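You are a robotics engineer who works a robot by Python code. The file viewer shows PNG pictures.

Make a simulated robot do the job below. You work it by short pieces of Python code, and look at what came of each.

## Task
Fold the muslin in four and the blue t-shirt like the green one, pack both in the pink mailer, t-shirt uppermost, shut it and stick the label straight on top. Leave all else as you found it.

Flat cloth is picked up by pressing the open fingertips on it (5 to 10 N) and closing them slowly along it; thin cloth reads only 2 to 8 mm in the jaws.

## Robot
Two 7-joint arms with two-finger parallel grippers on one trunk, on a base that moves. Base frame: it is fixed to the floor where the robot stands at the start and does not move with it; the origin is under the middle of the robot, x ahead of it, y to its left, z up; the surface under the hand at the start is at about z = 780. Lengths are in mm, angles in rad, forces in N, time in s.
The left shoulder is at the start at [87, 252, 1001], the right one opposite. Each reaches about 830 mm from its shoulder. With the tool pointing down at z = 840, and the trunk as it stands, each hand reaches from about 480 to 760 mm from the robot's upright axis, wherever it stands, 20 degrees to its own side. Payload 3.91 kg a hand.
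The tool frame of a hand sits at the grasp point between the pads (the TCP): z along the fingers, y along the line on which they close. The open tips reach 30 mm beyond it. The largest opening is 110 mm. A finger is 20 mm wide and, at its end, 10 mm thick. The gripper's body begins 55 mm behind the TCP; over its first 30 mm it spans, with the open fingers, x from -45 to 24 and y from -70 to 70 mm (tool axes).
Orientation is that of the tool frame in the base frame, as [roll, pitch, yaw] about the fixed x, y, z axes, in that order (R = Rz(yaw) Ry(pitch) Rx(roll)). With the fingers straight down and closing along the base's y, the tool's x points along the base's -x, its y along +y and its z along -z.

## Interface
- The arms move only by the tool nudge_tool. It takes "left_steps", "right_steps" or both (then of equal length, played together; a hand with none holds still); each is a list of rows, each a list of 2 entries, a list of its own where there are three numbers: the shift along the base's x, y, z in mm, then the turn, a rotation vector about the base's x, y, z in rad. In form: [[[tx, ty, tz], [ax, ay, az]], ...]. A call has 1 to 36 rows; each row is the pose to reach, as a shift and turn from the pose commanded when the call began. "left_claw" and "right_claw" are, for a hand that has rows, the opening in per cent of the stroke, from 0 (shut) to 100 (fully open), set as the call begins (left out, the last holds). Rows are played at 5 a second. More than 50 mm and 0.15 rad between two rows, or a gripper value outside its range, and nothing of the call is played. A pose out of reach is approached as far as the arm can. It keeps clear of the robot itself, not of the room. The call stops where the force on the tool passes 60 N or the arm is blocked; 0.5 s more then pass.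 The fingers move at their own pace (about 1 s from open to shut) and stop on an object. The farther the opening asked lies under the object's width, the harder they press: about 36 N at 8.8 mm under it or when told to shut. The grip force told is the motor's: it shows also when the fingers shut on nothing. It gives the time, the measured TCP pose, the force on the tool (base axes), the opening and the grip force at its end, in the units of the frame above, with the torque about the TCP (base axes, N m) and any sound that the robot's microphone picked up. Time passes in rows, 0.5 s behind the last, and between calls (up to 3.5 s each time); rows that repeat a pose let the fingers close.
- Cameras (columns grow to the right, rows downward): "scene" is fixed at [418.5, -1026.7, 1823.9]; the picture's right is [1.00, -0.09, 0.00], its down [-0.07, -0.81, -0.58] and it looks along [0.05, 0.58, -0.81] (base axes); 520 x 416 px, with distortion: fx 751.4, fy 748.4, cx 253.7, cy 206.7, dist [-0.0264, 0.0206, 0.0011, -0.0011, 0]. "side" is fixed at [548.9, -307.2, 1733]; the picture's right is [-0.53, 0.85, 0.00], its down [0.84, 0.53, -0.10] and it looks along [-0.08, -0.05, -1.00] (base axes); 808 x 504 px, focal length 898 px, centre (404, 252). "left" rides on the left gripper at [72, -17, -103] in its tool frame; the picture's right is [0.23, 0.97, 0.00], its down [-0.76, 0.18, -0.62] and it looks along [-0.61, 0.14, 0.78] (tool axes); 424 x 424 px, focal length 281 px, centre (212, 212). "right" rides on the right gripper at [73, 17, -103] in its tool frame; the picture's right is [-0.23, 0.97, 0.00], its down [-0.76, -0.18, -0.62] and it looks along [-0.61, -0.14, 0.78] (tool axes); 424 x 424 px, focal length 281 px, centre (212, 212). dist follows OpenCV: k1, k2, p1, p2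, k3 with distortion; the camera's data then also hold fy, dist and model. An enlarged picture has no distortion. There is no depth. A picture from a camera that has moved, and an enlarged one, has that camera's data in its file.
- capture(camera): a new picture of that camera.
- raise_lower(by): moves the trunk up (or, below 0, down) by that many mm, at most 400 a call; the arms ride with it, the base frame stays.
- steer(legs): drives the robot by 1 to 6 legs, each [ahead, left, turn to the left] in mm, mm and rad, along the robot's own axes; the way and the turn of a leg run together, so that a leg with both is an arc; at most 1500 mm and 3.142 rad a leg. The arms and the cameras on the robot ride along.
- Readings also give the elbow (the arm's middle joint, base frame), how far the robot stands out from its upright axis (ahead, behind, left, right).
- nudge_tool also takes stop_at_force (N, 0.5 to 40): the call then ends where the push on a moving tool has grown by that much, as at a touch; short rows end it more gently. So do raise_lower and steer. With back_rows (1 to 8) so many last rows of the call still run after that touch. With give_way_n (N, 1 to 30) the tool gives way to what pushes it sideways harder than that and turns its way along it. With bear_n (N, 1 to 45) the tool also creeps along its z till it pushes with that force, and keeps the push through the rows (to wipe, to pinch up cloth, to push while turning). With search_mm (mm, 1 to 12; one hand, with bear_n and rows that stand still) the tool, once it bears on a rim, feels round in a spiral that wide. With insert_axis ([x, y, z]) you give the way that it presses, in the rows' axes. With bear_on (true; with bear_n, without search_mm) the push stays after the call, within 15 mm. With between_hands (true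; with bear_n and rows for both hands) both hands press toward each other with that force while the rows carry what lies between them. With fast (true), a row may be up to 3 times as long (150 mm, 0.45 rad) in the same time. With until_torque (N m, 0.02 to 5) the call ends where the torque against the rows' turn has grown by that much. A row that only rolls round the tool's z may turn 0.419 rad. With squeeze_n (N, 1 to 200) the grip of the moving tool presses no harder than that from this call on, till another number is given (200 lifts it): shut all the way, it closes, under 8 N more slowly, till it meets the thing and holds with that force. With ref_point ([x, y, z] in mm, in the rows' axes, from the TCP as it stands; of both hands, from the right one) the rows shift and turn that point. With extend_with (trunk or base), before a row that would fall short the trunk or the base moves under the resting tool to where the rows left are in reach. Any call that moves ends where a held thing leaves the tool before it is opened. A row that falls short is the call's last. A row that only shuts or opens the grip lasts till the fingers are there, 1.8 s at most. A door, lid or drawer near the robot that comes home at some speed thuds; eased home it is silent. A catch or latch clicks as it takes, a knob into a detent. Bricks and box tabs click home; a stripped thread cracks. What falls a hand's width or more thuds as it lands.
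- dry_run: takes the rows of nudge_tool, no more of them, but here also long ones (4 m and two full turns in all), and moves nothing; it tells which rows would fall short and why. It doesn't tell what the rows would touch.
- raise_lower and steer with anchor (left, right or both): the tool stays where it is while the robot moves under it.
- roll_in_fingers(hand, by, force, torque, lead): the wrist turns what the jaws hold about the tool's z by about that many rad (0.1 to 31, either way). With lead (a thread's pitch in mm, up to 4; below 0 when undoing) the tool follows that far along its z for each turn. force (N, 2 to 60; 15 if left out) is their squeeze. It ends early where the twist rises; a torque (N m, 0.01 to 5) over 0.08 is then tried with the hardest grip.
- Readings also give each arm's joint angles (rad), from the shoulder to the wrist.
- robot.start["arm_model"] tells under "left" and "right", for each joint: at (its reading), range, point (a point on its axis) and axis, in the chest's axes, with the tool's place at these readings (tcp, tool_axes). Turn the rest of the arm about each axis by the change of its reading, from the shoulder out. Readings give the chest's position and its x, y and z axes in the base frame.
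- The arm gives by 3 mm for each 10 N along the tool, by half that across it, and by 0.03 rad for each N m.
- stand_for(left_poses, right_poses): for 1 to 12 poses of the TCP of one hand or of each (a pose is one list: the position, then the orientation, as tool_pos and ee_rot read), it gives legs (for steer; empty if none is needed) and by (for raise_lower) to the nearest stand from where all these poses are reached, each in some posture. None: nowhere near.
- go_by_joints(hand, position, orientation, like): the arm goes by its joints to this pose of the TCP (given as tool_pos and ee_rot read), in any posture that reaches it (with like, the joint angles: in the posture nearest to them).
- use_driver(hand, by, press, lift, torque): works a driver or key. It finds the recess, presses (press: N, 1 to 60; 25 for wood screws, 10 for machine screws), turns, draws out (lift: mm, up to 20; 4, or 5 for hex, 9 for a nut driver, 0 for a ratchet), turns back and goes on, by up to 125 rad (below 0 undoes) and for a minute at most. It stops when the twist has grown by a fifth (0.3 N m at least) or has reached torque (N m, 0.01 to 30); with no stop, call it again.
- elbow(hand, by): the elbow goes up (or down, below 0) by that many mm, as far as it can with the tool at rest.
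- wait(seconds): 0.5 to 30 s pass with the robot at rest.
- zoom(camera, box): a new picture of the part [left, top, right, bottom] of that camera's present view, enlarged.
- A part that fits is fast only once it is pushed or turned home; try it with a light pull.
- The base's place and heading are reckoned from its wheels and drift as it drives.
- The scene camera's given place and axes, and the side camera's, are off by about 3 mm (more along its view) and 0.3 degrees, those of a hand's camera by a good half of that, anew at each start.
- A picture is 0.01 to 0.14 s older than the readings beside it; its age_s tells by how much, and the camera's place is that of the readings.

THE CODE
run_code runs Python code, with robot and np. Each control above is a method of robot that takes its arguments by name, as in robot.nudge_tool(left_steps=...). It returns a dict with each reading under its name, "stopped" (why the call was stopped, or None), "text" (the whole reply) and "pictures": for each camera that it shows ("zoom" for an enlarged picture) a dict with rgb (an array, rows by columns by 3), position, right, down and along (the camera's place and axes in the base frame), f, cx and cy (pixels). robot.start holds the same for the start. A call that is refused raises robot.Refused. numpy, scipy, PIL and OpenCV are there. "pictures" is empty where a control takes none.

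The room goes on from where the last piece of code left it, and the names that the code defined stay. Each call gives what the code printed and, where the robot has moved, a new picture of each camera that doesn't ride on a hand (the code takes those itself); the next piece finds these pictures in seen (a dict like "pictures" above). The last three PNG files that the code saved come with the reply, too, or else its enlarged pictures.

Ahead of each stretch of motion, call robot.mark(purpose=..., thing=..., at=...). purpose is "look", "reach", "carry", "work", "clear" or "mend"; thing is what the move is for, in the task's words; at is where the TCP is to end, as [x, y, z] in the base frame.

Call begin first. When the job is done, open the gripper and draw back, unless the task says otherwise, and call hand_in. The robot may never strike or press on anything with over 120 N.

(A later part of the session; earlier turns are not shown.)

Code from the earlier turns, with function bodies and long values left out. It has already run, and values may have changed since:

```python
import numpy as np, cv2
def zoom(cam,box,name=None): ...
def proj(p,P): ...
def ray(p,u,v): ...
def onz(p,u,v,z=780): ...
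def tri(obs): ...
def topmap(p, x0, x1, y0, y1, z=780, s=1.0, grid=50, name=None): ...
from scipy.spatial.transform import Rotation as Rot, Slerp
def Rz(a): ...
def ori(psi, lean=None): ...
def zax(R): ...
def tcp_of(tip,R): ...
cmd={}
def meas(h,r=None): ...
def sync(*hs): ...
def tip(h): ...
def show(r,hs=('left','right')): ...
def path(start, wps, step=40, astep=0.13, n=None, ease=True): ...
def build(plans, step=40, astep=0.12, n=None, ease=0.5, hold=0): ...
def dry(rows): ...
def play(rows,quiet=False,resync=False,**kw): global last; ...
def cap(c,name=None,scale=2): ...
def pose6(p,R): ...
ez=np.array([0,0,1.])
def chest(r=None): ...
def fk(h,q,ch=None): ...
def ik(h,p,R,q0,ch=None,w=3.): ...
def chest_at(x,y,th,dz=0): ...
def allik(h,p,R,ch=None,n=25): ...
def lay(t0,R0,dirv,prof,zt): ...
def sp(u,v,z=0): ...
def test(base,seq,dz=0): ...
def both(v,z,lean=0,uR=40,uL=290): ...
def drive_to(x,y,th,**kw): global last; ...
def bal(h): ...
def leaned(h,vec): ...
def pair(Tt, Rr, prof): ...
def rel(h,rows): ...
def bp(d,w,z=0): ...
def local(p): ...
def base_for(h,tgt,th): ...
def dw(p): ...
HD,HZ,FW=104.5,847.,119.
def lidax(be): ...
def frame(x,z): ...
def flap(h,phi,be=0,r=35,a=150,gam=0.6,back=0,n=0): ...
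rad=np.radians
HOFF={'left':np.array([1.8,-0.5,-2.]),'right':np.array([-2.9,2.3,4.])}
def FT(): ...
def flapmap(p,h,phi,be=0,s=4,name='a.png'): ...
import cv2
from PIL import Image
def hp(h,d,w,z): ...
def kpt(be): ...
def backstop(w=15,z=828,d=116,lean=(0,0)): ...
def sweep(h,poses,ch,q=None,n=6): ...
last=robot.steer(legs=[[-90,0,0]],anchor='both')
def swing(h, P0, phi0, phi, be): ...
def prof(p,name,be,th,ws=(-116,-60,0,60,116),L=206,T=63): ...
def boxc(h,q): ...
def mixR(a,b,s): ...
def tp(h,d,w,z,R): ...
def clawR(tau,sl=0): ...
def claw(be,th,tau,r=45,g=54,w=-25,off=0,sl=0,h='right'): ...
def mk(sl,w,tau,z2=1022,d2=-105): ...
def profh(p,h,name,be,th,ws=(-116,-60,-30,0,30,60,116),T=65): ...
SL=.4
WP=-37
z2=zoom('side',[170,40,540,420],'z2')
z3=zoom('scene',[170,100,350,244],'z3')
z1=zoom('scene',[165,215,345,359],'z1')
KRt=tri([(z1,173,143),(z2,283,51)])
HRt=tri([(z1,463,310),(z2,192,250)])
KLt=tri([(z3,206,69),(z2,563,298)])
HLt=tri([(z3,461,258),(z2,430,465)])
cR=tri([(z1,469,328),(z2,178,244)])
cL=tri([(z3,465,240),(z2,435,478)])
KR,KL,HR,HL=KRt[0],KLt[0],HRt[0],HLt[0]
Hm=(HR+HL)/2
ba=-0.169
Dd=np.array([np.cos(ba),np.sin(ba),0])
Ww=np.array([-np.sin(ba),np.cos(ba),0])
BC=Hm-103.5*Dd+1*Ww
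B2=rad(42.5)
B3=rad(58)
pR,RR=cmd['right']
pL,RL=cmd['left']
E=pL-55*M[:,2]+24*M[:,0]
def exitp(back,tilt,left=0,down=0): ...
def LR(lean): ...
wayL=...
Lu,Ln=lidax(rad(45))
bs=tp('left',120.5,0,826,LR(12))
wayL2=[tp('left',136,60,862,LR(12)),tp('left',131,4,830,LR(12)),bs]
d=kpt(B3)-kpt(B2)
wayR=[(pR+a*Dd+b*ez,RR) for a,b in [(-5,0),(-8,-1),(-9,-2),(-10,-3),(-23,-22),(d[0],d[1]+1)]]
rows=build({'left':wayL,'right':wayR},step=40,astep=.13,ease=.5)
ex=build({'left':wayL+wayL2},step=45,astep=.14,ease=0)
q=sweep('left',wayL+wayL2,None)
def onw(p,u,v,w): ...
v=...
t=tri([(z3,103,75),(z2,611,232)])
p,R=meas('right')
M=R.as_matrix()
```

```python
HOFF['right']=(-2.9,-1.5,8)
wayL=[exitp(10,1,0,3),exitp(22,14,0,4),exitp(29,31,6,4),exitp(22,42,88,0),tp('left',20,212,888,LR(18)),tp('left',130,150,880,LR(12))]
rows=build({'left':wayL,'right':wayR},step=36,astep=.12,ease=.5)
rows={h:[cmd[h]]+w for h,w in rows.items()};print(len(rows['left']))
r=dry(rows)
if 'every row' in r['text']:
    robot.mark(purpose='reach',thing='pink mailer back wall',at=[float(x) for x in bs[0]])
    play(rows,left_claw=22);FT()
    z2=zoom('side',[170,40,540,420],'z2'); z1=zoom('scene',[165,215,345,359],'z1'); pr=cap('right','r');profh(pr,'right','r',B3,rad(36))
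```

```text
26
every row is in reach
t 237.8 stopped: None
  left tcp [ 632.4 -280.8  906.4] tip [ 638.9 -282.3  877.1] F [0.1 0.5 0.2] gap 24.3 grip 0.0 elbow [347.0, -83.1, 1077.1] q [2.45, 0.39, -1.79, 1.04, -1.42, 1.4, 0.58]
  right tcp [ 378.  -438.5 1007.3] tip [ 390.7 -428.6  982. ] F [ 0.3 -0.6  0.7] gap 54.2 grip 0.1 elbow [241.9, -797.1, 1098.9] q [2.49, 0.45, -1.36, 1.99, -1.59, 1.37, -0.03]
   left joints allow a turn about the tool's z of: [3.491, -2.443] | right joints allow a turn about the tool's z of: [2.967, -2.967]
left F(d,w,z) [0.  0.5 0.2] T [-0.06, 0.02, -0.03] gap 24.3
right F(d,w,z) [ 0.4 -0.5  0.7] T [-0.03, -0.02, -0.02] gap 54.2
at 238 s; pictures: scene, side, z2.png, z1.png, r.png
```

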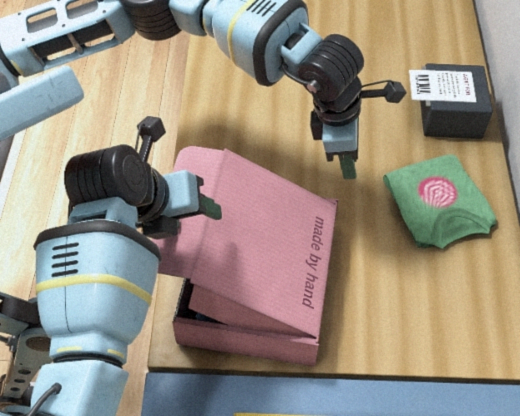

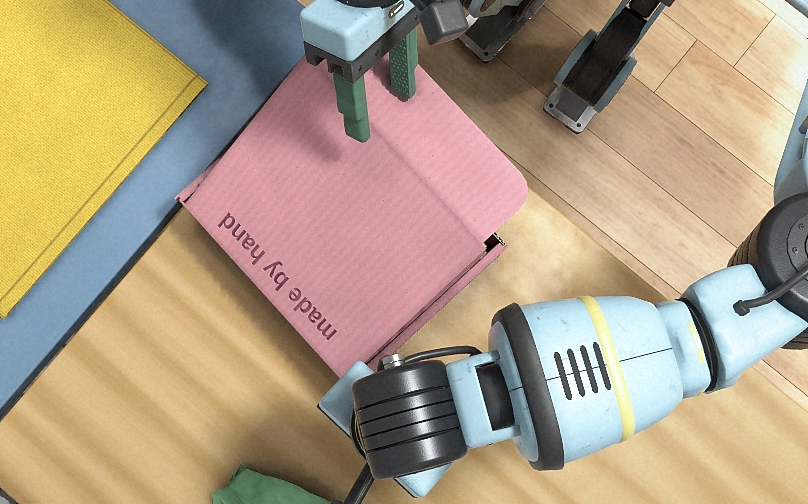

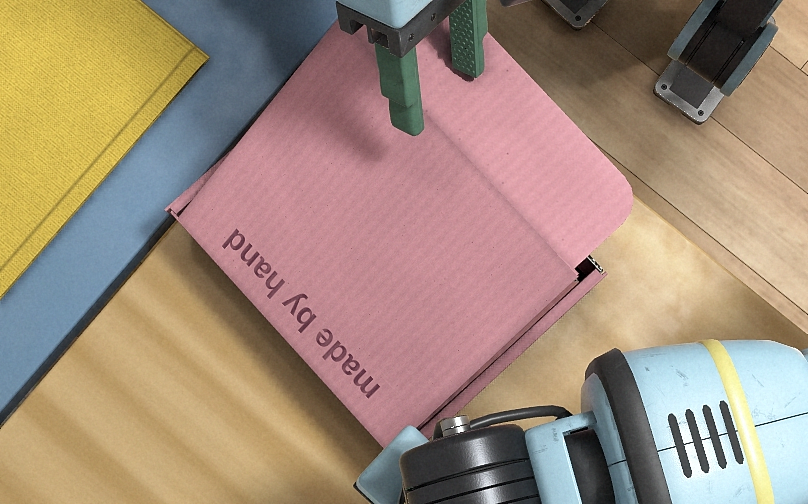

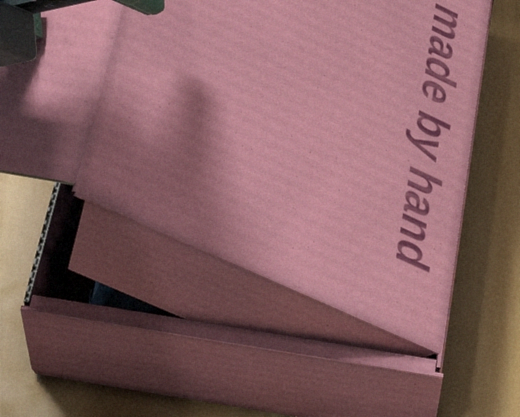

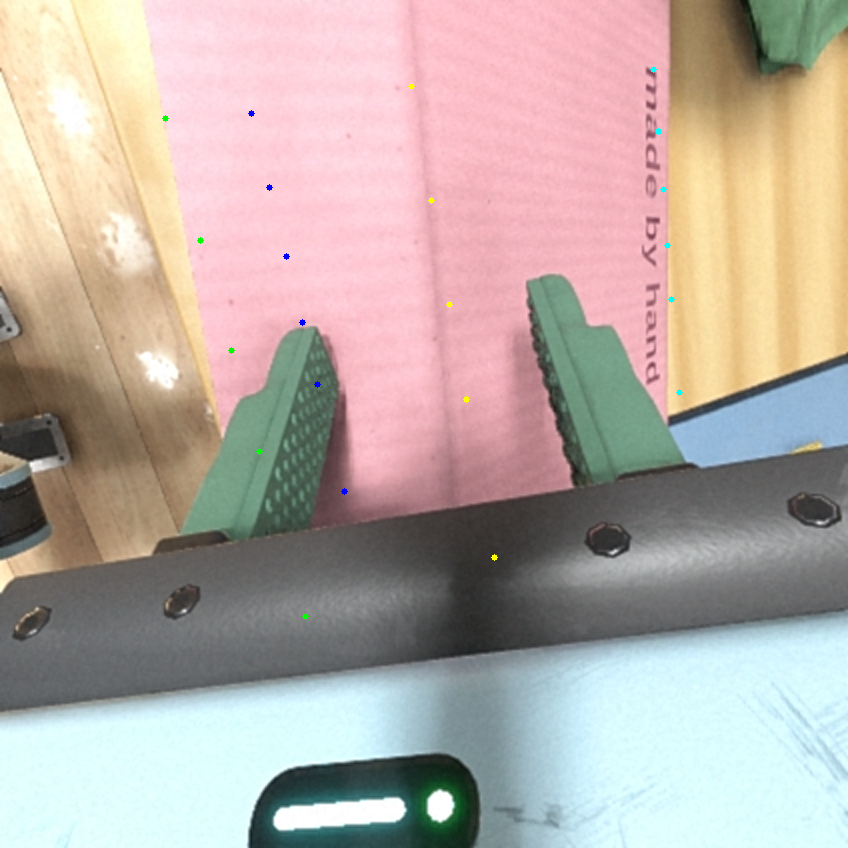

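```python
z1=zoom('scene',[150,225,335,373],'z1'); z3=zoom('scene',[165,125,350,273],'z3'); z2=zoom('side',[160,60,560,400],'z2')
```

```text
at 238 s; pictures: z1.png, z3.png, z2.png
```

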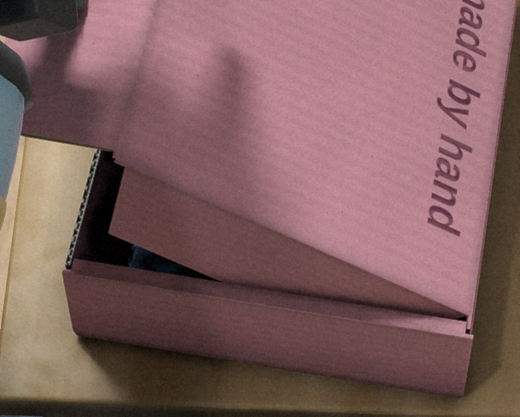

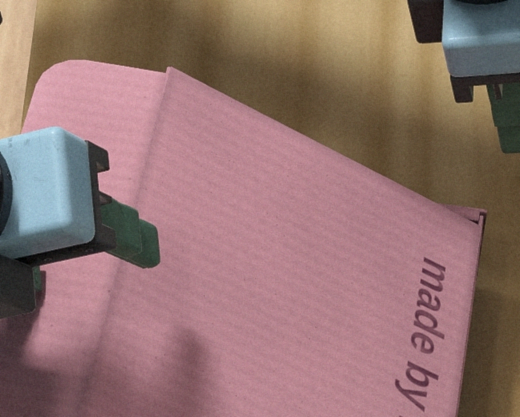

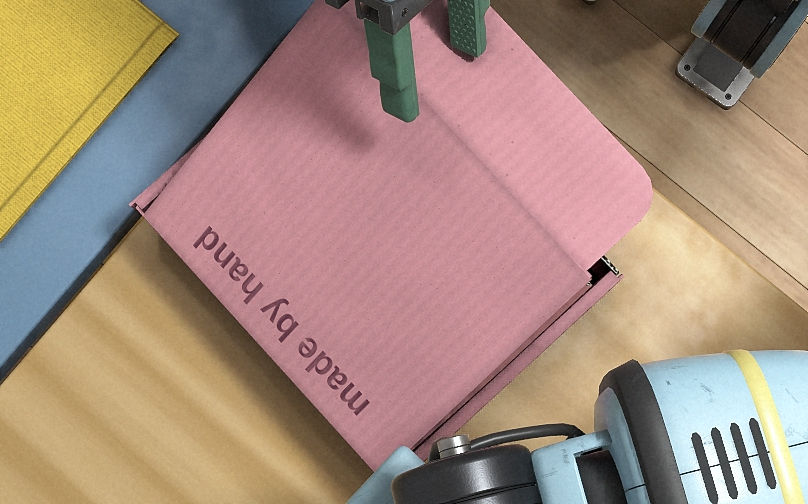

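```python
cRR=tri([(z1,473,337),(z2,129,205)]);cFL=onz(z2,623,277,847);cRL=onz(z3,487,212,847);cFR=onz(z1,63,272,847)
print(cRR,onz(z2,129,205,847),onz(z1,473,337,847),cFL,cRL,cFR)
KLt=tri([(z3,168,68),(z2,591,277)]);print(KLt)
def fitbox(obs):
    from scipy.optimize import least_squares
    def f(x):
        c,s=np.cos(x[2]),np.sin(x[2]);return np.concatenate([[x[0]+c*d-s*w-p[0],x[1]+s*d+c*w-p[1]] for (d,w),p in obs])
    r=least_squares(f,[480,-410,-.2]);return r.x,r.fun
x,res=fitbox([((105.5,-130),onz(z2,129,205,847)),((105.5,-130),onz(z1,473,337,847)),((-105.5,130),cFL),((105.5,130),cRL),((-105.5,-130),cFR)]);print(x.round(4).tolist(),res)
def setbox(x):
    global ba,Dd,Ww,BC
    ba=float(x[2]);Dd=np.array([np.cos(ba),np.sin(ba),0]);Ww=np.array([-np.sin(ba),np.cos(ba),0]);BC=np.array([x[0],x[1],0.])
old=(BC[0],BC[1],ba);setbox(x)
print('KL',dw(KLt[0]),'beta',np.degrees(np.arctan2(HD-dw(KLt[0])[0],KLt[0][2]-HZ)))
a,b=[onw(z1,u,v,-116) for u,v in((112,149),(30,139))];v=b-a;print(a,b,'gamma',np.degrees(np.arctan2(-v[0],v[2])))
p,R=meas('right');M=R.as_matrix()
for xx in(-10,10):
  for y in(27,-27,-37): print(xx,y,boxc('right',p+30*M[:,2]+xx*M[:,0]+y*M[:,1]))
print('table edge',onz(z1,250,410,780),onz(z2,60,320,780))
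```

```text
(array([ 551.2, -576.7,  847.3]), [0.4836763999677639, 0.48367639996783024]) [ 550.7 -576.7  847. ] [ 551.7 -576.7  847. ] [ 414.9 -269.9  847. ] [ 619.5 -327.7  847. ] [ 347.  -521.5  847. ]
(array([ 441.2, -290.4,  950.3]), [0.6367759548193377, 0.6367759548192539])
[483.2311, -423.8699, -0.2665] [ 0.1 -0.3 -0.9 -0.4  0.8 -0.8 -0.3  1.4  0.3  0. ]
KL [-75.7 117.7 950.3] beta 60.17013697405377
[ -75.4 -116.   957.3] [-115.6 -116.   954.7] gamma 93.72267095646811
-10 27 [-57.9 -33.5 981.3]
-10 -27 [-107.   -39.4  959.6]
-10 -37 [-116.1  -40.4  955.6]
10 27 [-63.2 -15.6 988.4]
10 -27 [-112.3  -21.4  966.7]
10 -37 [-121.4  -22.5  962.7]
table edge [ 437.9 -576.6  780. ] [ 646.7 -592.7  780. ]
at 238 s; pictures: none, as the robot has not moved
```

```python
def overlay_fingers(pic,h,name):
    p,R=meas(h);M=R.as_matrix();o=HOFF[h][0]*Dd+HOFF[h][1]*Ww+HOFF[h][2]*ez;g=last[h+'_finger_gap']/2
    im=np.ascontiguousarray(pic['rgb']).copy()
    for s in(-1,1):
        c=[p-o+30*M[:,2]+x*M[:,0]+s*y*M[:,1] for x,y in((-10,g),(10,g),(10,g+10),(-10,g+10))]
        uv=np.array([proj(pic,q)[0] for q in c]);cv2.polylines(im,[np.round(uv).astype(np.int32)],True,(255,255,0),1)
        for q in c:
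            a=proj(pic,q)[0];b=proj(pic,q-20*M[:,2])[0];cv2.line(im,tuple(np.round(a).astype(int).tolist()),tuple(np.round(b).astype(int).tolist()),(255,255,0),1)
    Image.fromarray(im).save(name+'.png')
za=zoom('scene',[160,175,246,244],'a');overlay_fingers(za,'right','a')
zb=zoom('side',[300,60,460,160],'b');overlay_fingers(zb,'right','b')
zc=zoom('scene',[300,125,386,194],'c');overlay_fingers(zc,'left','c')
```

```text
at 238 s; pictures: a.png, b.png, c.png
```

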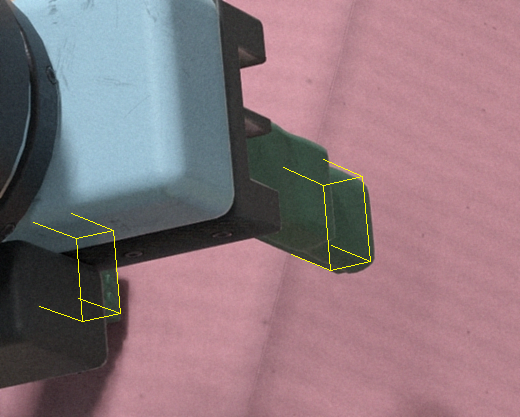

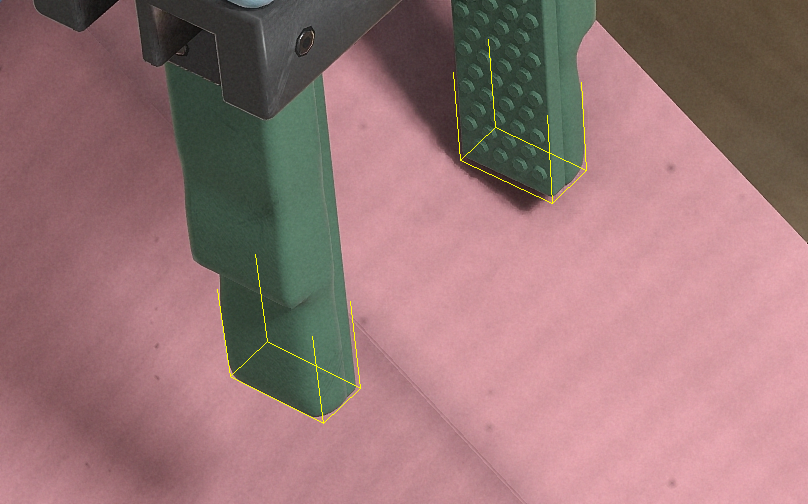

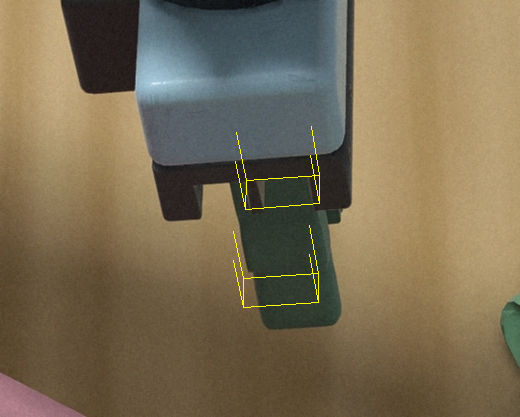

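```python
HOFF['right']=(-2.9,-1.0,11.);HOFF['left']=(-4.,1.,3.)
def corner(be,th,tau,r=33,w=-40,sl=SL,off=0):
    ga=be+th;T=np.array([-np.sin(ga),np.cos(ga)]);N=np.array([np.cos(ga),np.sin(ga)]);u=np.array([np.cos(tau),np.sin(tau)])
    C=kpt(be)+r*T+(1.5+off+max(0,9*(u@N)))*N;R=clawR(tau,sl)
    return (hp('right',C[0],w,C[1])-R.apply([-9,-27,30]),R)
p,R=meas('right');print('inner corner now',boxc('right',p+R.apply([-9,-27,30])))
B3=rad(60)
for th,tau in((33,22.6),(35,5)):
    P=corner(B3,rad(th),rad(tau));print(boxc('right',P[0]+P[1].apply([-9,-27,30])),P[0]-p)
bs=tp('left',120.5,-5,826,LR(12))
wayL2=[tp('left',140,70,866,LR(12)),tp('left',134,5,834,LR(12)),bs]
c_now=p+R.apply([-9,-27,30])
def aboutc(R2,dz): return (c_now+dz*ez-R2.apply([-9,-27,30]),R2)
Rn=clawR(rad(4),SL)
wayR2=[aboutc(mixR(R,Rn,.45),-1.8),aboutc(mixR(R,Rn,.9),-3.6),aboutc(Rn,-4)]
rows=build({'left':wayL2,'right':wayR2},step=22,astep=.08,ease=.8);print(len(rows['left']));r=dry(rows)
q=sweep('left',wayL2,None);print([dw(x) for x in fk('left',q)[2][[3,5]]])
```

```text
inner corner now [-107.3  -39.   956.9]
[-107.5  -40.   953. ] [-0.5 -2.5 -4.1]
[-107.3  -40.   948.9] [ 10.5  -5.5 -14.1]
10
every row is in reach
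left 0 err 0.0 [ 2.4  0.1 -1.8  0.8 -1.4  1.4  0.5] margin 0.50 elbow [ 353. -181. 1067.]
left 1 err 0.0 [ 2.4 -0.  -1.8  0.8 -1.4  1.4  0.6] margin 0.38 elbow [ 348. -222. 1050.]
left 2 err 0.0 [ 2.4  0.  -1.8  0.9 -1.4  1.4  0.7] margin 0.41 elbow [ 350. -211. 1051.]
[array([-184. ,  170.2, 1050.7]), array([  70.8,   -3.9, 1044.2])]
at 238 s; pictures: scene, side
```

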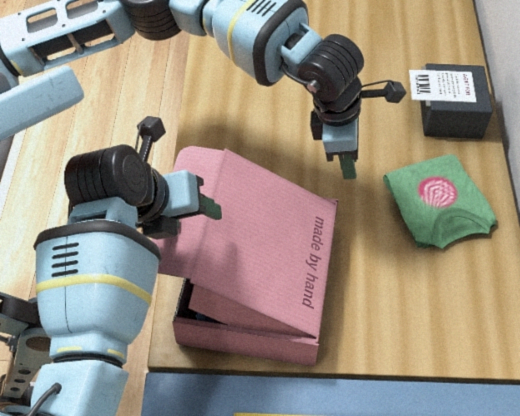

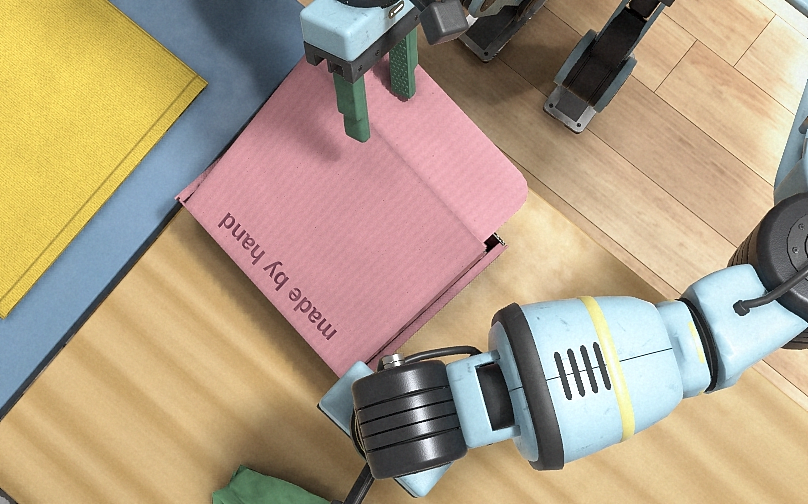

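```python
zr=zoom('right',[60,0,300,240],'a'); zb=zoom('side',[330,50,530,230],'b'); zc=zoom('scene',[160,140,260,290],'c')
```

```text
at 238 s; pictures: a.png, b.png, c.png
```

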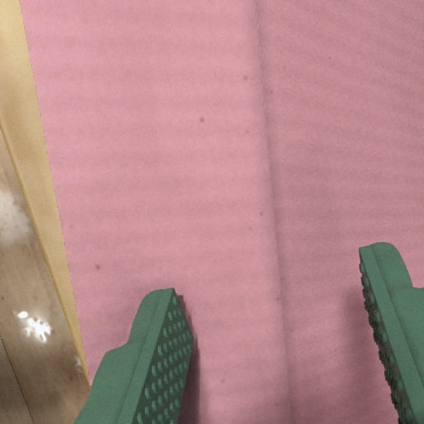

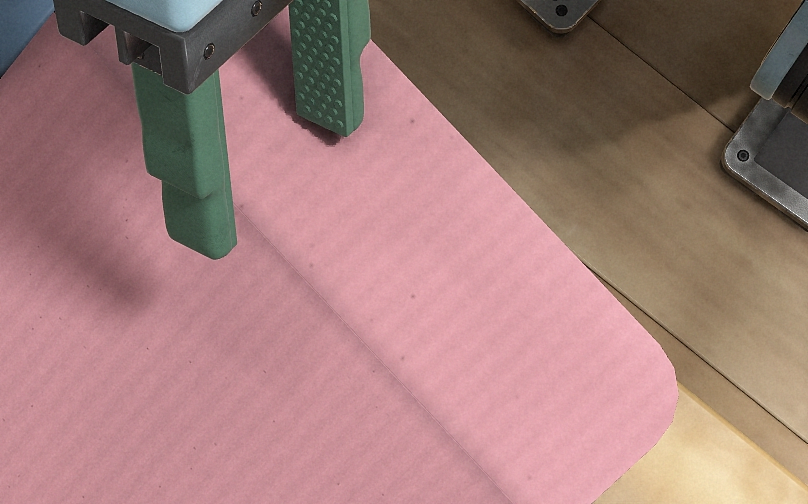

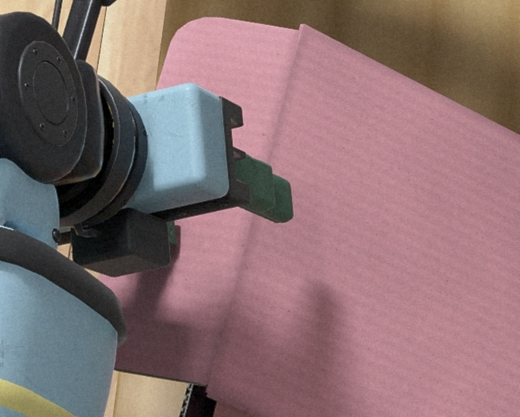

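```python
o=HOFF['right'][0]*Dd+HOFF['right'][1]*Ww+HOFF['right'][2]*ez
zr2=dict(zr);zr2['position']=np.array(zr['position'])-o
for a,b in(((98,267),(412,121)),((202,120),(413,296)),((245,77),(402,357)),((261,214),(311,265))):
    t=tri([(zr2,*a),(zb,*b)]);print(dw(t[0]),np.round(t[1],1))
# distance of the card from the hand camera, from the known 65 mm width
for k,(e,c) in enumerate((((50,170),(268,150)),((72,290),(279,270)))):
    a=onz(zr2,*e,950);b=onz(zr2,*c,952);print(dw(a),dw(b))
t=tri([(zc,303,24),(z2,591,277)]);print(dw(t[0]),t[1])
last=robot.wait(seconds=.5);print(last['text'][:600])
```

```text
[-133.2  -13.6  959.8] [0.2 0.2]
[-96.2  27.  954.7] [0.3 0.3]
[-80.7  39.  954. ] [0.1 0.1]
[-79.7  -1.9 953.8] [0.1 0.1]
[-141.8   15.2  950. ] [-74.7  18.1 952. ]
[-141.8  -19.7  950. ] [-74.7 -20.3 952. ]
[-75.  117.7 951.5] [1.1120605323929336, 1.1120605323928798]
time_s: 238.3
left_tool_pos: [632.3, -280.7, 906.2]
left_ee_rot: [3.131, -0.225, -0.176]
left_ft_force: [0.1, 0.7, 0.2]
left_mean force: [0.1, 0.52, 0.15]
left_ft_torque: [-0.09, 0.03, -0.04]
left_finger_gap: 24.3
left_grip_force: 0.1
left_joint angles: [2.452, 0.394, -1.791, 1.042, -1.421, 1.398, 0.585]
left_elbow: [347.0, -82.1, 1077.0]
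right_tool_pos: [378.0, -438.4, 1007.4]
right_ee_rot: [2.698, -0.363, 1.59]
right_ft_force: [0.1, 0.1, 0.6]
right_mean force: [0.12, 0.26, 0.62]
right_ft_torque: [0.0, -0.01, -0.03]
right_finger_gap: 54.2
right_grip_force: 0.2
right_joint angles: [2.489, 0.44
at 238 s; pictures: scene, side
```

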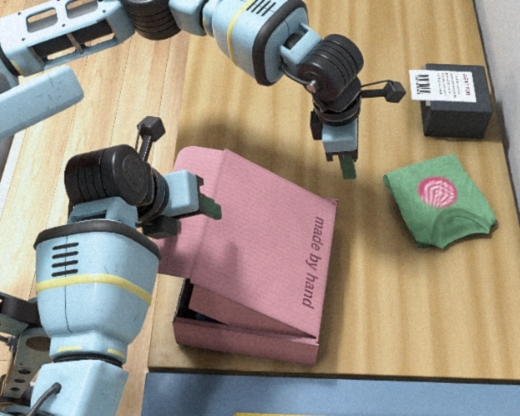

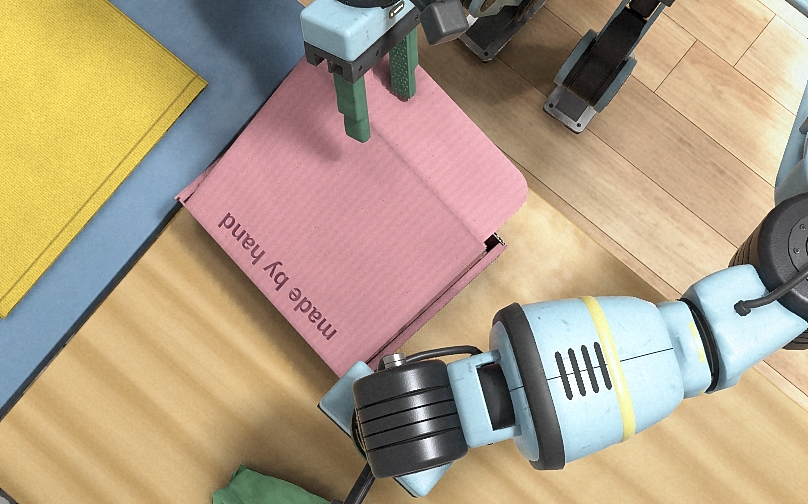

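```python
from scipy.optimize import brentq
G=55.;TW=65.
def lidgap(P,be,c=(-9,G,30)):
    q=boxc('right',P[0]+P[1].apply(c));return (q[0]-HD)*np.cos(be)+(q[2]-HZ)*np.sin(be)-1.5
def hook(be,th,tau,ov=9,out=0,w=-38):
    ga=be+th;T=np.array([-np.sin(ga),np.cos(ga)]);N=np.array([np.cos(ga),np.sin(ga)]);u=np.array([np.cos(tau),np.sin(tau)])
    E=kpt(be)+TW*T-1.5*np.sign(N@u)*N-out*u;R=clawR(tau,SL)
    return (hp('right',E[0],w,E[1])-R.apply([0,-G,30-ov]),R)
def hookA(be,th,cl=2,**k):
    tau=brentq(lambda t:lidgap(hook(be,th,t,**k),be)-cl,-.6,.8);return hook(be,th,tau,**k),tau
sched=[(60,25),(60.3,35),(61,46),(62,58),(63.5,72),(65,86),(66,97),(66.6,104.5)]
for be,th in sched:
    P,t=hookA(rad(be),rad(th));print(be,th,'tau %.1f'%np.degrees(t),'B low',boxc('right',P[0]+P[1].apply([-10,-G,30])),'B outer',boxc('right',P[0]+P[1].apply([-10,-G-10,30]))[2].round(1),'A',boxc('right',P[0]+P[1].apply([-10,G,30])))
p,R=meas('right');c_now=p+R.apply([-9,-27,30]);Rn=clawR(rad(0),SL)
wayR2=[aboutc(mixR(R,Rn,.45),-1.5),aboutc(mixR(R,Rn,.9),-3.0),aboutc(Rn,-3.4)]
Pa,ta=hookA(rad(60),rad(25),cl=0,ov=-4,out=6);Pb,tb=hookA(rad(60),rad(25),cl=0,ov=9,out=5);print(np.degrees([ta,tb]))
allR=wayR2+[Pa,Pb]+[hookA(rad(b),rad(t))[0] for b,t in sched]
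allL=wayL2+[bs]*(len(allR)-3)
rows=build({'left':allL,'right':allR},step=30,astep=.1,ease=0);print(len(rows['left']));r=dry(rows)
```

```text
60 25 tau -8.4 B low [-140.7  -43.7  945.4] B outer 946.8 A [-31.9 -43.7 929.4]
60.3 35 tau -2.6 B low [-140.3  -43.7  932.6] B outer 933.1 A [-30.4 -43.7 927.6]
61 46 tau 3.5 B low [-138.   -43.7  917.4] B outer 916.8 A [-28.2 -43.7 924.2]
62 58 tau 9.6 B low [-132.8  -43.7  900.7] B outer 899.1 A [-24.4 -43.7 919.1]
63.5 72 tau 15.5 B low [-123.7  -43.7  882.1] B outer 879.4 A [-17.7 -43.7 911.5]
65 86 tau 19.2 B low [-111.5  -43.7  866.6] B outer 863.4 A [ -7.6 -43.7 902.8]
66 97 tau 20.2 B low [-100.4  -43.7  857.8] B outer 854.4 A [  2.9 -43.7 895.8]
66.6 104.5 tau 19.9 B low [-92.4 -43.7 853.6] B outer 850.2 A [ 11.  -43.7 890.9]
[-14.7  -8.4]
17
every row is in reach
at 238 s; pictures: scene, side
```

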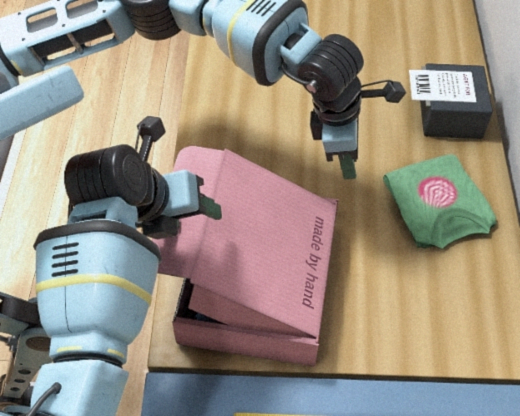

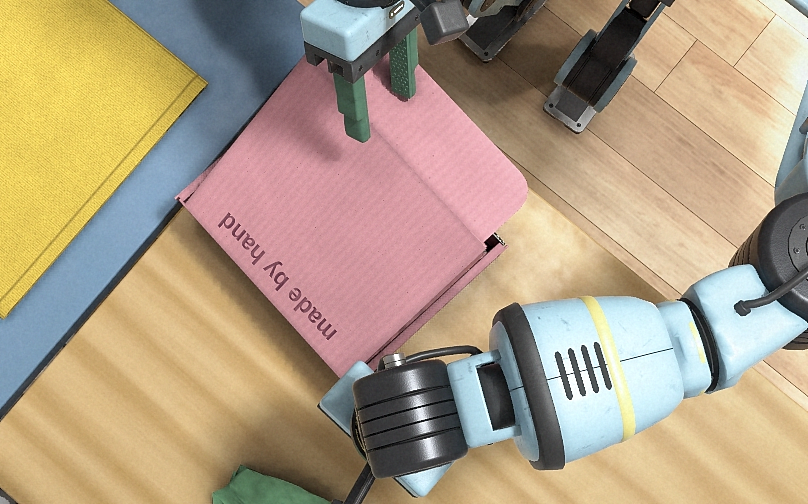

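```python
rows=build({'left':wayL2,'right':wayR2},step=22,astep=.08,ease=.8)
robot.mark(purpose='reach',thing='pink mailer back wall',at=[float(x) for x in bs[0]])
play(rows,left_claw=100);FT()
rows=build({'right':[Pa,Pb]},step=8,astep=.06,ease=.5);print(len(rows['right']))
robot.mark(purpose='reach',thing='pink mailer tuck flap',at=[float(x) for x in Pb[0]])
play(rows,right_claw=100);FT()
z1=zoom('scene',[135,170,345,373],'z1');pr=cap('right','r');profh(pr,'right','r',rad(60),rad(25));pl=cap('left','l')
```

```text
t 240.7 stopped: None
  left tcp [ 588.  -457.4  857.9] tip [ 594.5 -459.6  828.7] F [2.  0.6 1.8] gap 109.6 grip 0.0 elbow [351.0, -206.2, 1055.1] q [2.36, 0.02, -1.8, 0.9, -1.44, 1.32, 0.72]
  right tcp [ 392.6 -443.7  993.7] tip [ 395.8 -432.8  965.9] F [-0.7  0.2  1.1] gap 54.6 grip 0.5 elbow [255.0, -783.7, 1078.0] q [2.4, 0.4, -1.34, 1.73, -1.31, 1.46, -0.05]
   left joints allow a turn about the tool's z of: [3.665, -2.269] | right joints allow a turn about the tool's z of: [3.316, -2.967]
left F(d,w,z) [1.8 1.1 1.8] T [-0.14, 0.09, 0.05] gap 109.6
right F(d,w,z) [-0.7  0.   1.1] T [-0.02, 0.06, -0.01] gap 54.6
7
t 242.6 stopped: None
  right tcp [ 385.4 -445.5  977.9] tip [ 384.5 -433.4  950.5] F [-0.9 -0.2  1.5] gap 109.8 grip 0.7 elbow [259.0, -784.9, 1059.9] q [2.34, 0.4, -1.32, 1.69, -1.22, 1.48, -0.06]
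   right joints allow a turn about the tool's z of: [3.491, -2.967]
left F(d,w,z) [0.2 0.7 0.7] T [-0.06, 0.08, -0.04] gap 109.6
right F(d,w,z) [-0.8 -0.4  1.5] T [-0.01, 0.1, 0.03] gap 109.8
at 243 s; pictures: scene, side, z1.png, r.png, l.png
```

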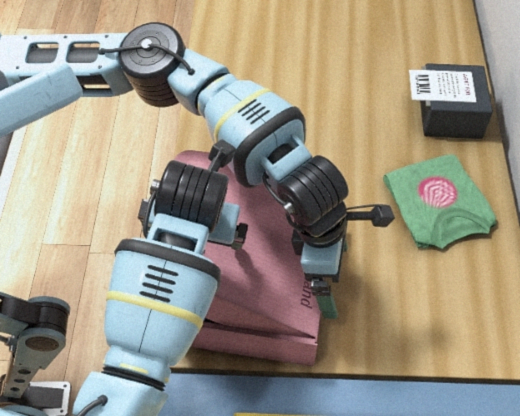

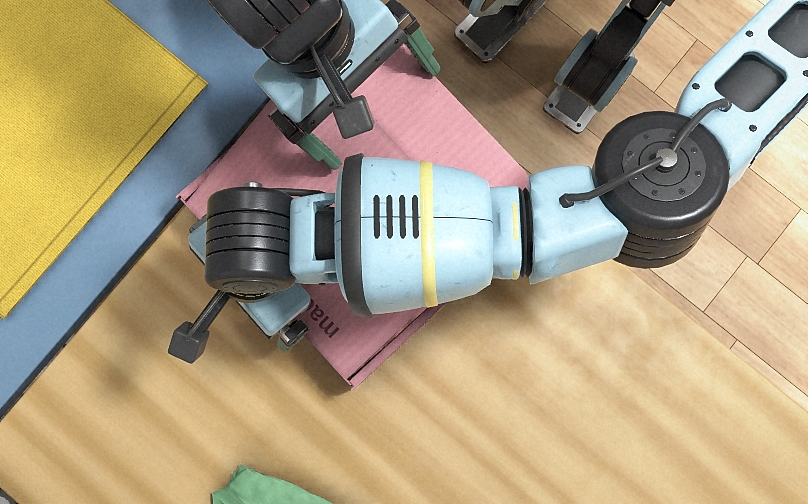

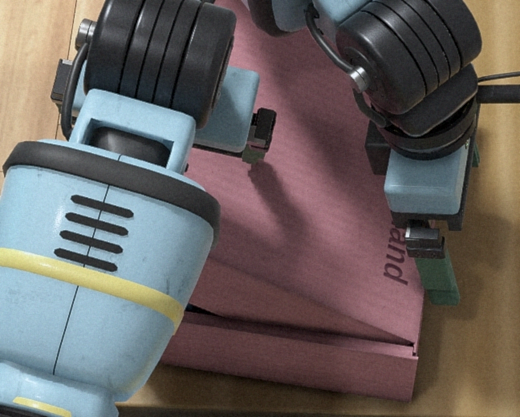

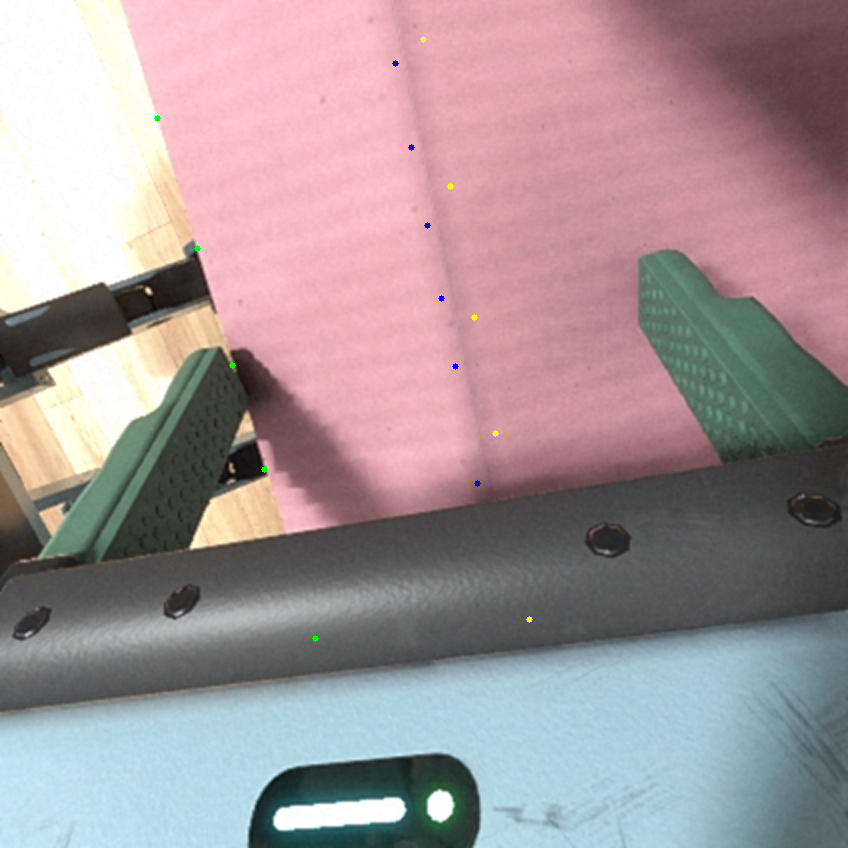

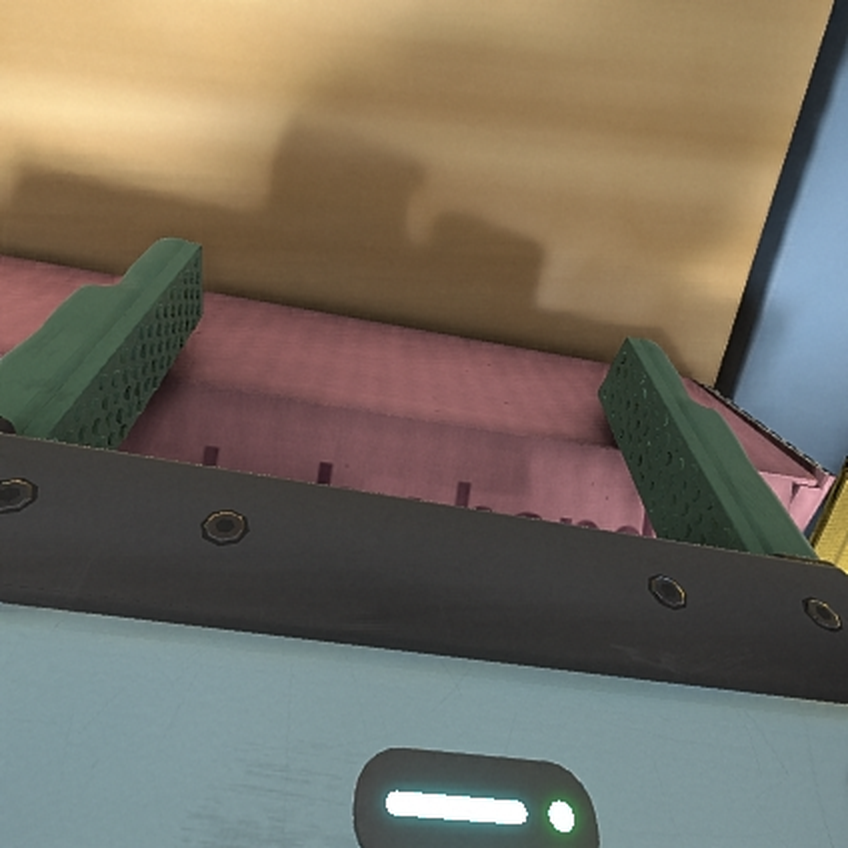

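```python
zr=zoom('right',[70,120,190,240],'a'); zb=zoom('side',[380,30,500,130],'b'); zr2=zoom('right',[60,0,300,240],'c')
```

```text
at 243 s; pictures: a.png, b.png, c.png
```

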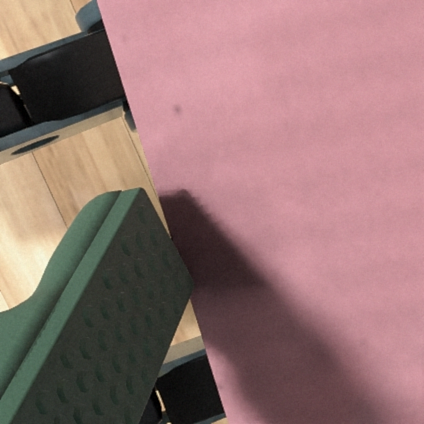

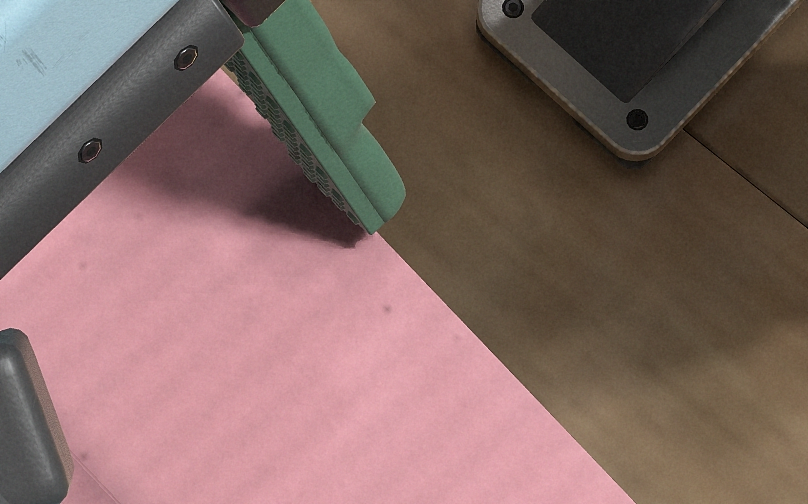

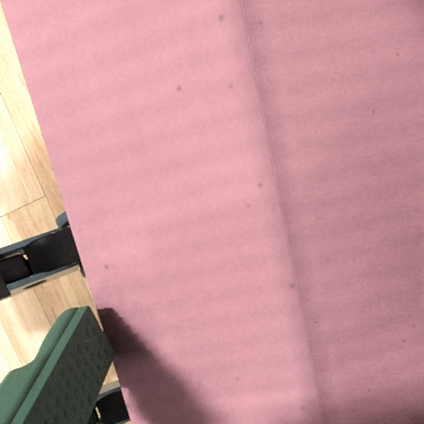

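```python
o=HOFF['right'][0]*Dd+HOFF['right'][1]*Ww+HOFF['right'][2]*ez
zq=dict(zr2);zq['position']=np.array(zr2['position'])-o
S=[]
for a,b in(((106,267),(387,309)),((260,185),(83,456))):
    t=tri([(zq,*a),(zb,*b)]);S.append(dw(t[0]));print(dw(t[0]),np.round(t[1],1))
print('edge',dw(onz(zb,450,310,S[0][2])),dw(onz(zq,80,262,S[0][2])))
P=meas('right')
for c in([-10,-G,30],[10,-G,30],[-10,G,30]): print(c,boxc('right',P[0]+P[1].apply(c)))
z2=zoom('side',[160,160,420,410],'z2')
```

```text
[-140.7  -15.4  941.2] [0.5 0.5]
[ -65.9  -12.2 1037.4] [2.9 2.9]
edge [-149.2   -8.2  941.2] [-149.   -11.7  941.2]
[-10, -55.0, 30] [-144.7  -43.7  943.6]
[10, -55.0, 30] [-143.7  -25.2  951.1]
[-10, 55.0, 30] [-35.9 -43.2 927.8]
at 243 s; pictures: z2.png
```

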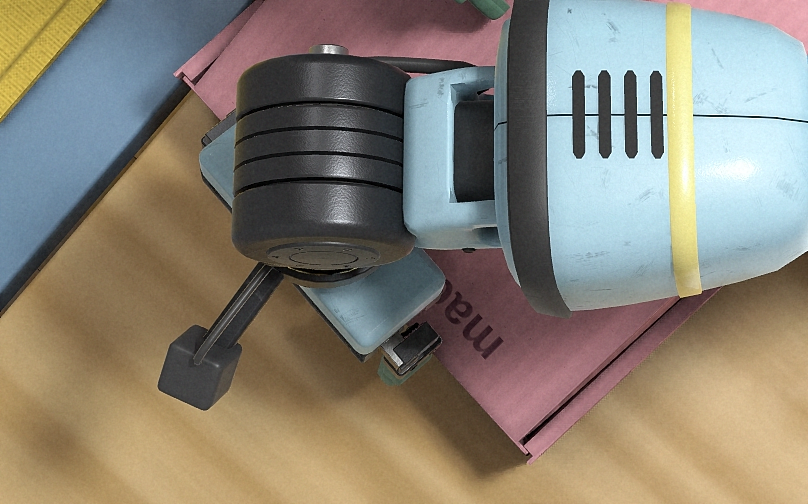

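```python
a=onz(z2,173,75,847);b=onz(z2,530,464,847);print(dw(a),dw(b))
x,res=fitbox([((105.5,-130),a),((105.5,130),b)]);print(x.round(4).tolist(),res)
P=meas('left')
for c in([-10,-60,9],[-10,60,9]): print(boxc('left',P[0]+P[1].apply(c)))
zl=zoom('left',[40,100,400,300],'l')
```

```text
[ 103.9 -129.9  847. ] [101.6 130.7 847. ]
[480.4465, -423.6687, -0.2577] [ 0.1  0.3 -0.1 -0.3]
[106.3  54.  843.1]
[104.8 -66.  844.1]
at 243 s; pictures: l.png
```

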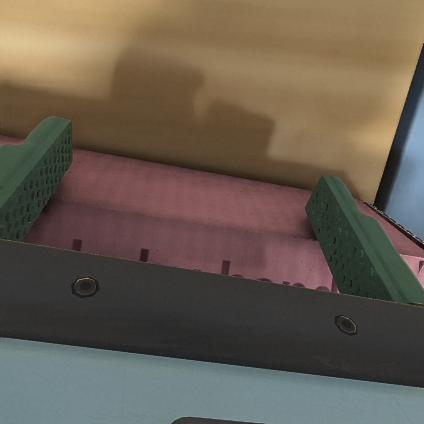

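```python
setbox(x);HOFF['left']=(-1.5,1.,3.);TW=66.
pR,RR=cmd['right']
Pb,tb=hookA(rad(61.5),rad(25),cl=0,ov=11,out=8);print(np.degrees(tb),boxc('right',Pb[0]+Pb[1].apply([-10,-G,30])))
rows=build({'right':[(pR-5*Dd+4*ez,RR),(pR-11*Dd+2*ez,RR),Pb]},n=5,ease=.4)
robot.mark(purpose='reach',thing='pink mailer tuck flap',at=[float(v) for v in Pb[0]])
play(rows);FT()
zr=zoom('right',[60,0,300,240],'a'); zb=zoom('side',[380,30,500,130],'b');z2=zoom('side',[160,160,420,410],'z2')
```

```text
-5.077340601887029 [-152.   -42.9  937.8]
t 243.9 stopped: None
  right tcp [ 374.9 -443.6  973.1] tip [ 375.8 -431.9  945.5] F [0.2 0.6 2.1] gap 109.8 grip 0.1 elbow [254.0, -792.0, 1065.0] q [2.37, 0.43, -1.35, 1.78, -1.25, 1.43, -0.03]
   right joints allow a turn about the tool's z of: [3.316, -2.967]
left F(d,w,z) [0.1 0.9 0.2] T [-0.1, 0.05, -0.04] gap 109.6
right F(d,w,z) [0.  0.6 2.1] T [-0.03, -0.09, 0.01] gap 109.8
at 244 s; pictures: scene, side, a.png, b.png, z2.png
```

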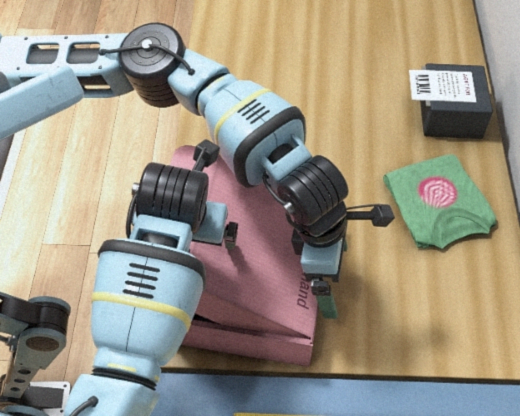

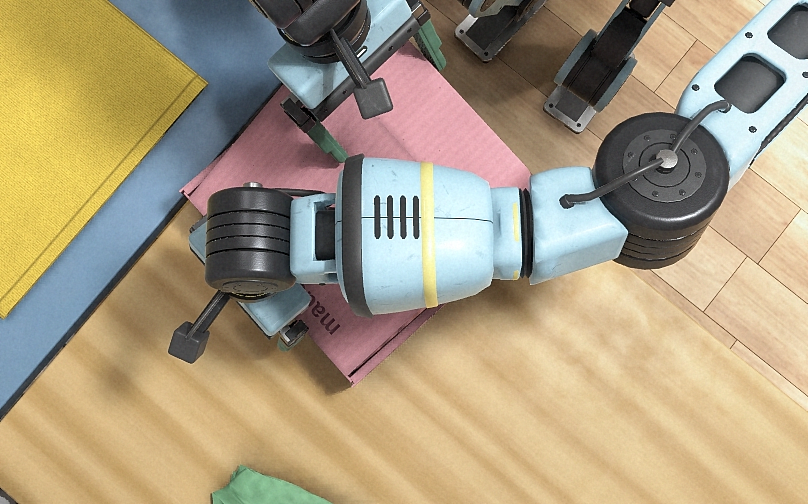

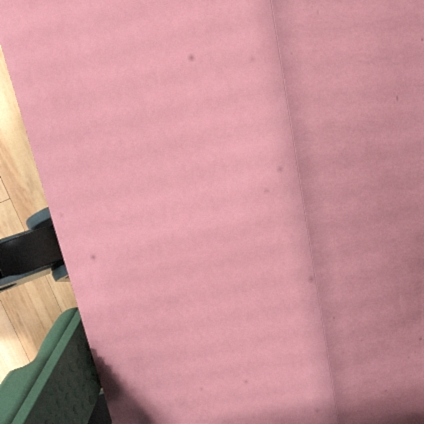

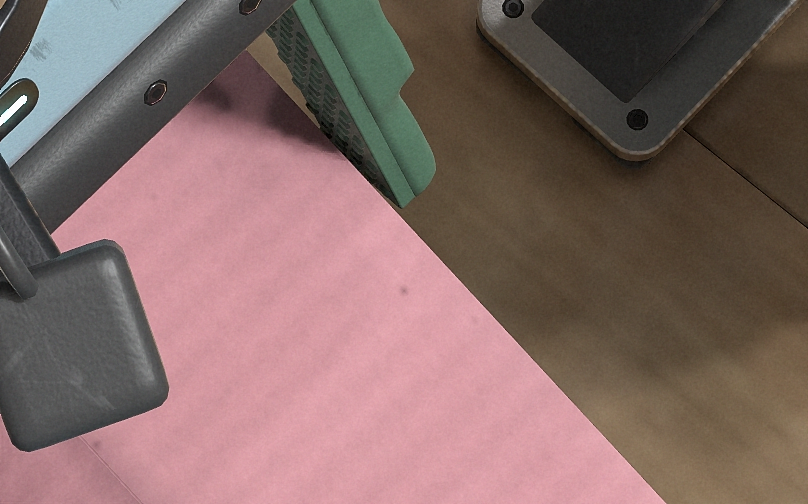

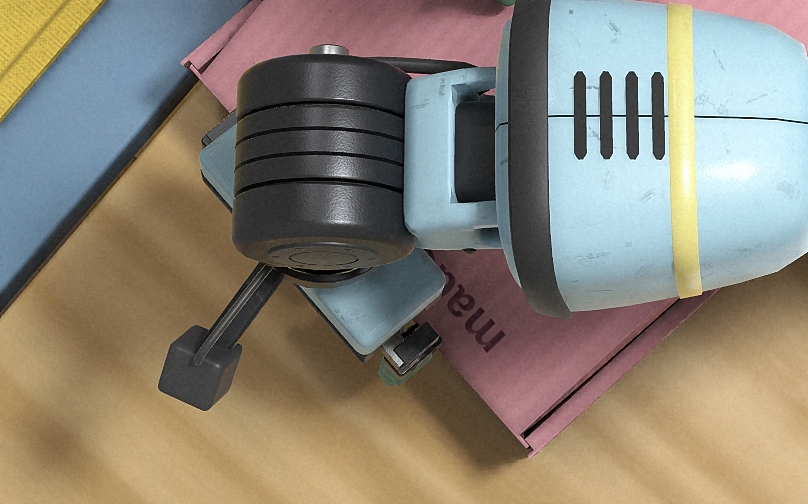

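```python
zq=dict(zr);zq['position']=np.array(zr['position'])-(HOFF['right'][0]*Dd+HOFF['right'][1]*Ww+HOFF['right'][2]*ez)
t=tri([(zq,93,257),(zb,404,290)]);print('speck',dw(t[0]),np.round(t[1],1))
print(dw(onz(z2,181,63,847)),dw(onz(z2,531,457,847)))
sched=[(61.5,26),(61.5,36),(61.7,47),(62.2,59),(63,72),(64,85)]
wayR=[hookA(rad(b),rad(t),cl=1.5,ov=10)[0] for b,t in sched]
rows=build({'right':wayR},n=14,ease=.3);r=dry(rows)
if 'every row' in r['text'] and 944<t[0][2]<962:
    robot.mark(purpose='work',thing='pink mailer tuck flap',at=[float(v) for v in wayR[-1][0]])
    play(rows,stop_at_force=16);FT()
    pr=cap('right','r');profh(pr,'right','r',rad(64),rad(85),T=66);zb=zoom('side',[280,20,500,180],'b');z2=zoom('side',[160,160,420,410],'z2')
```

```text
speck [-140.1  -12.1  951.8] [0.7 0.7]
[  98.6 -132.1  847. ] [102.9 128.2 847. ]
every row is in reach
t 247.4 stopped: None
  right tcp [ 395.6 -449.2  929.9] tip [ 407.9 -440.4  904. ] F [-8.5  2.6  8.5] gap 110.1 grip 1.6 elbow [249.0, -804.1, 1059.9] q [2.37, 0.47, -1.48, 2.02, -1.74, 1.3, 0.08]
   right joints allow a turn about the tool's z of: [2.967, -2.967]
left F(d,w,z) [7.2 0.4 1.4] T [-0.14, -0.02, 0.11] gap 109.6
right F(d,w,z) [-8.9  0.3  8.5] T [-0.11, -0.66, -0.11] gap 110.1
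at 247 s; pictures: scene, side, r.png, b.png, z2.png
```

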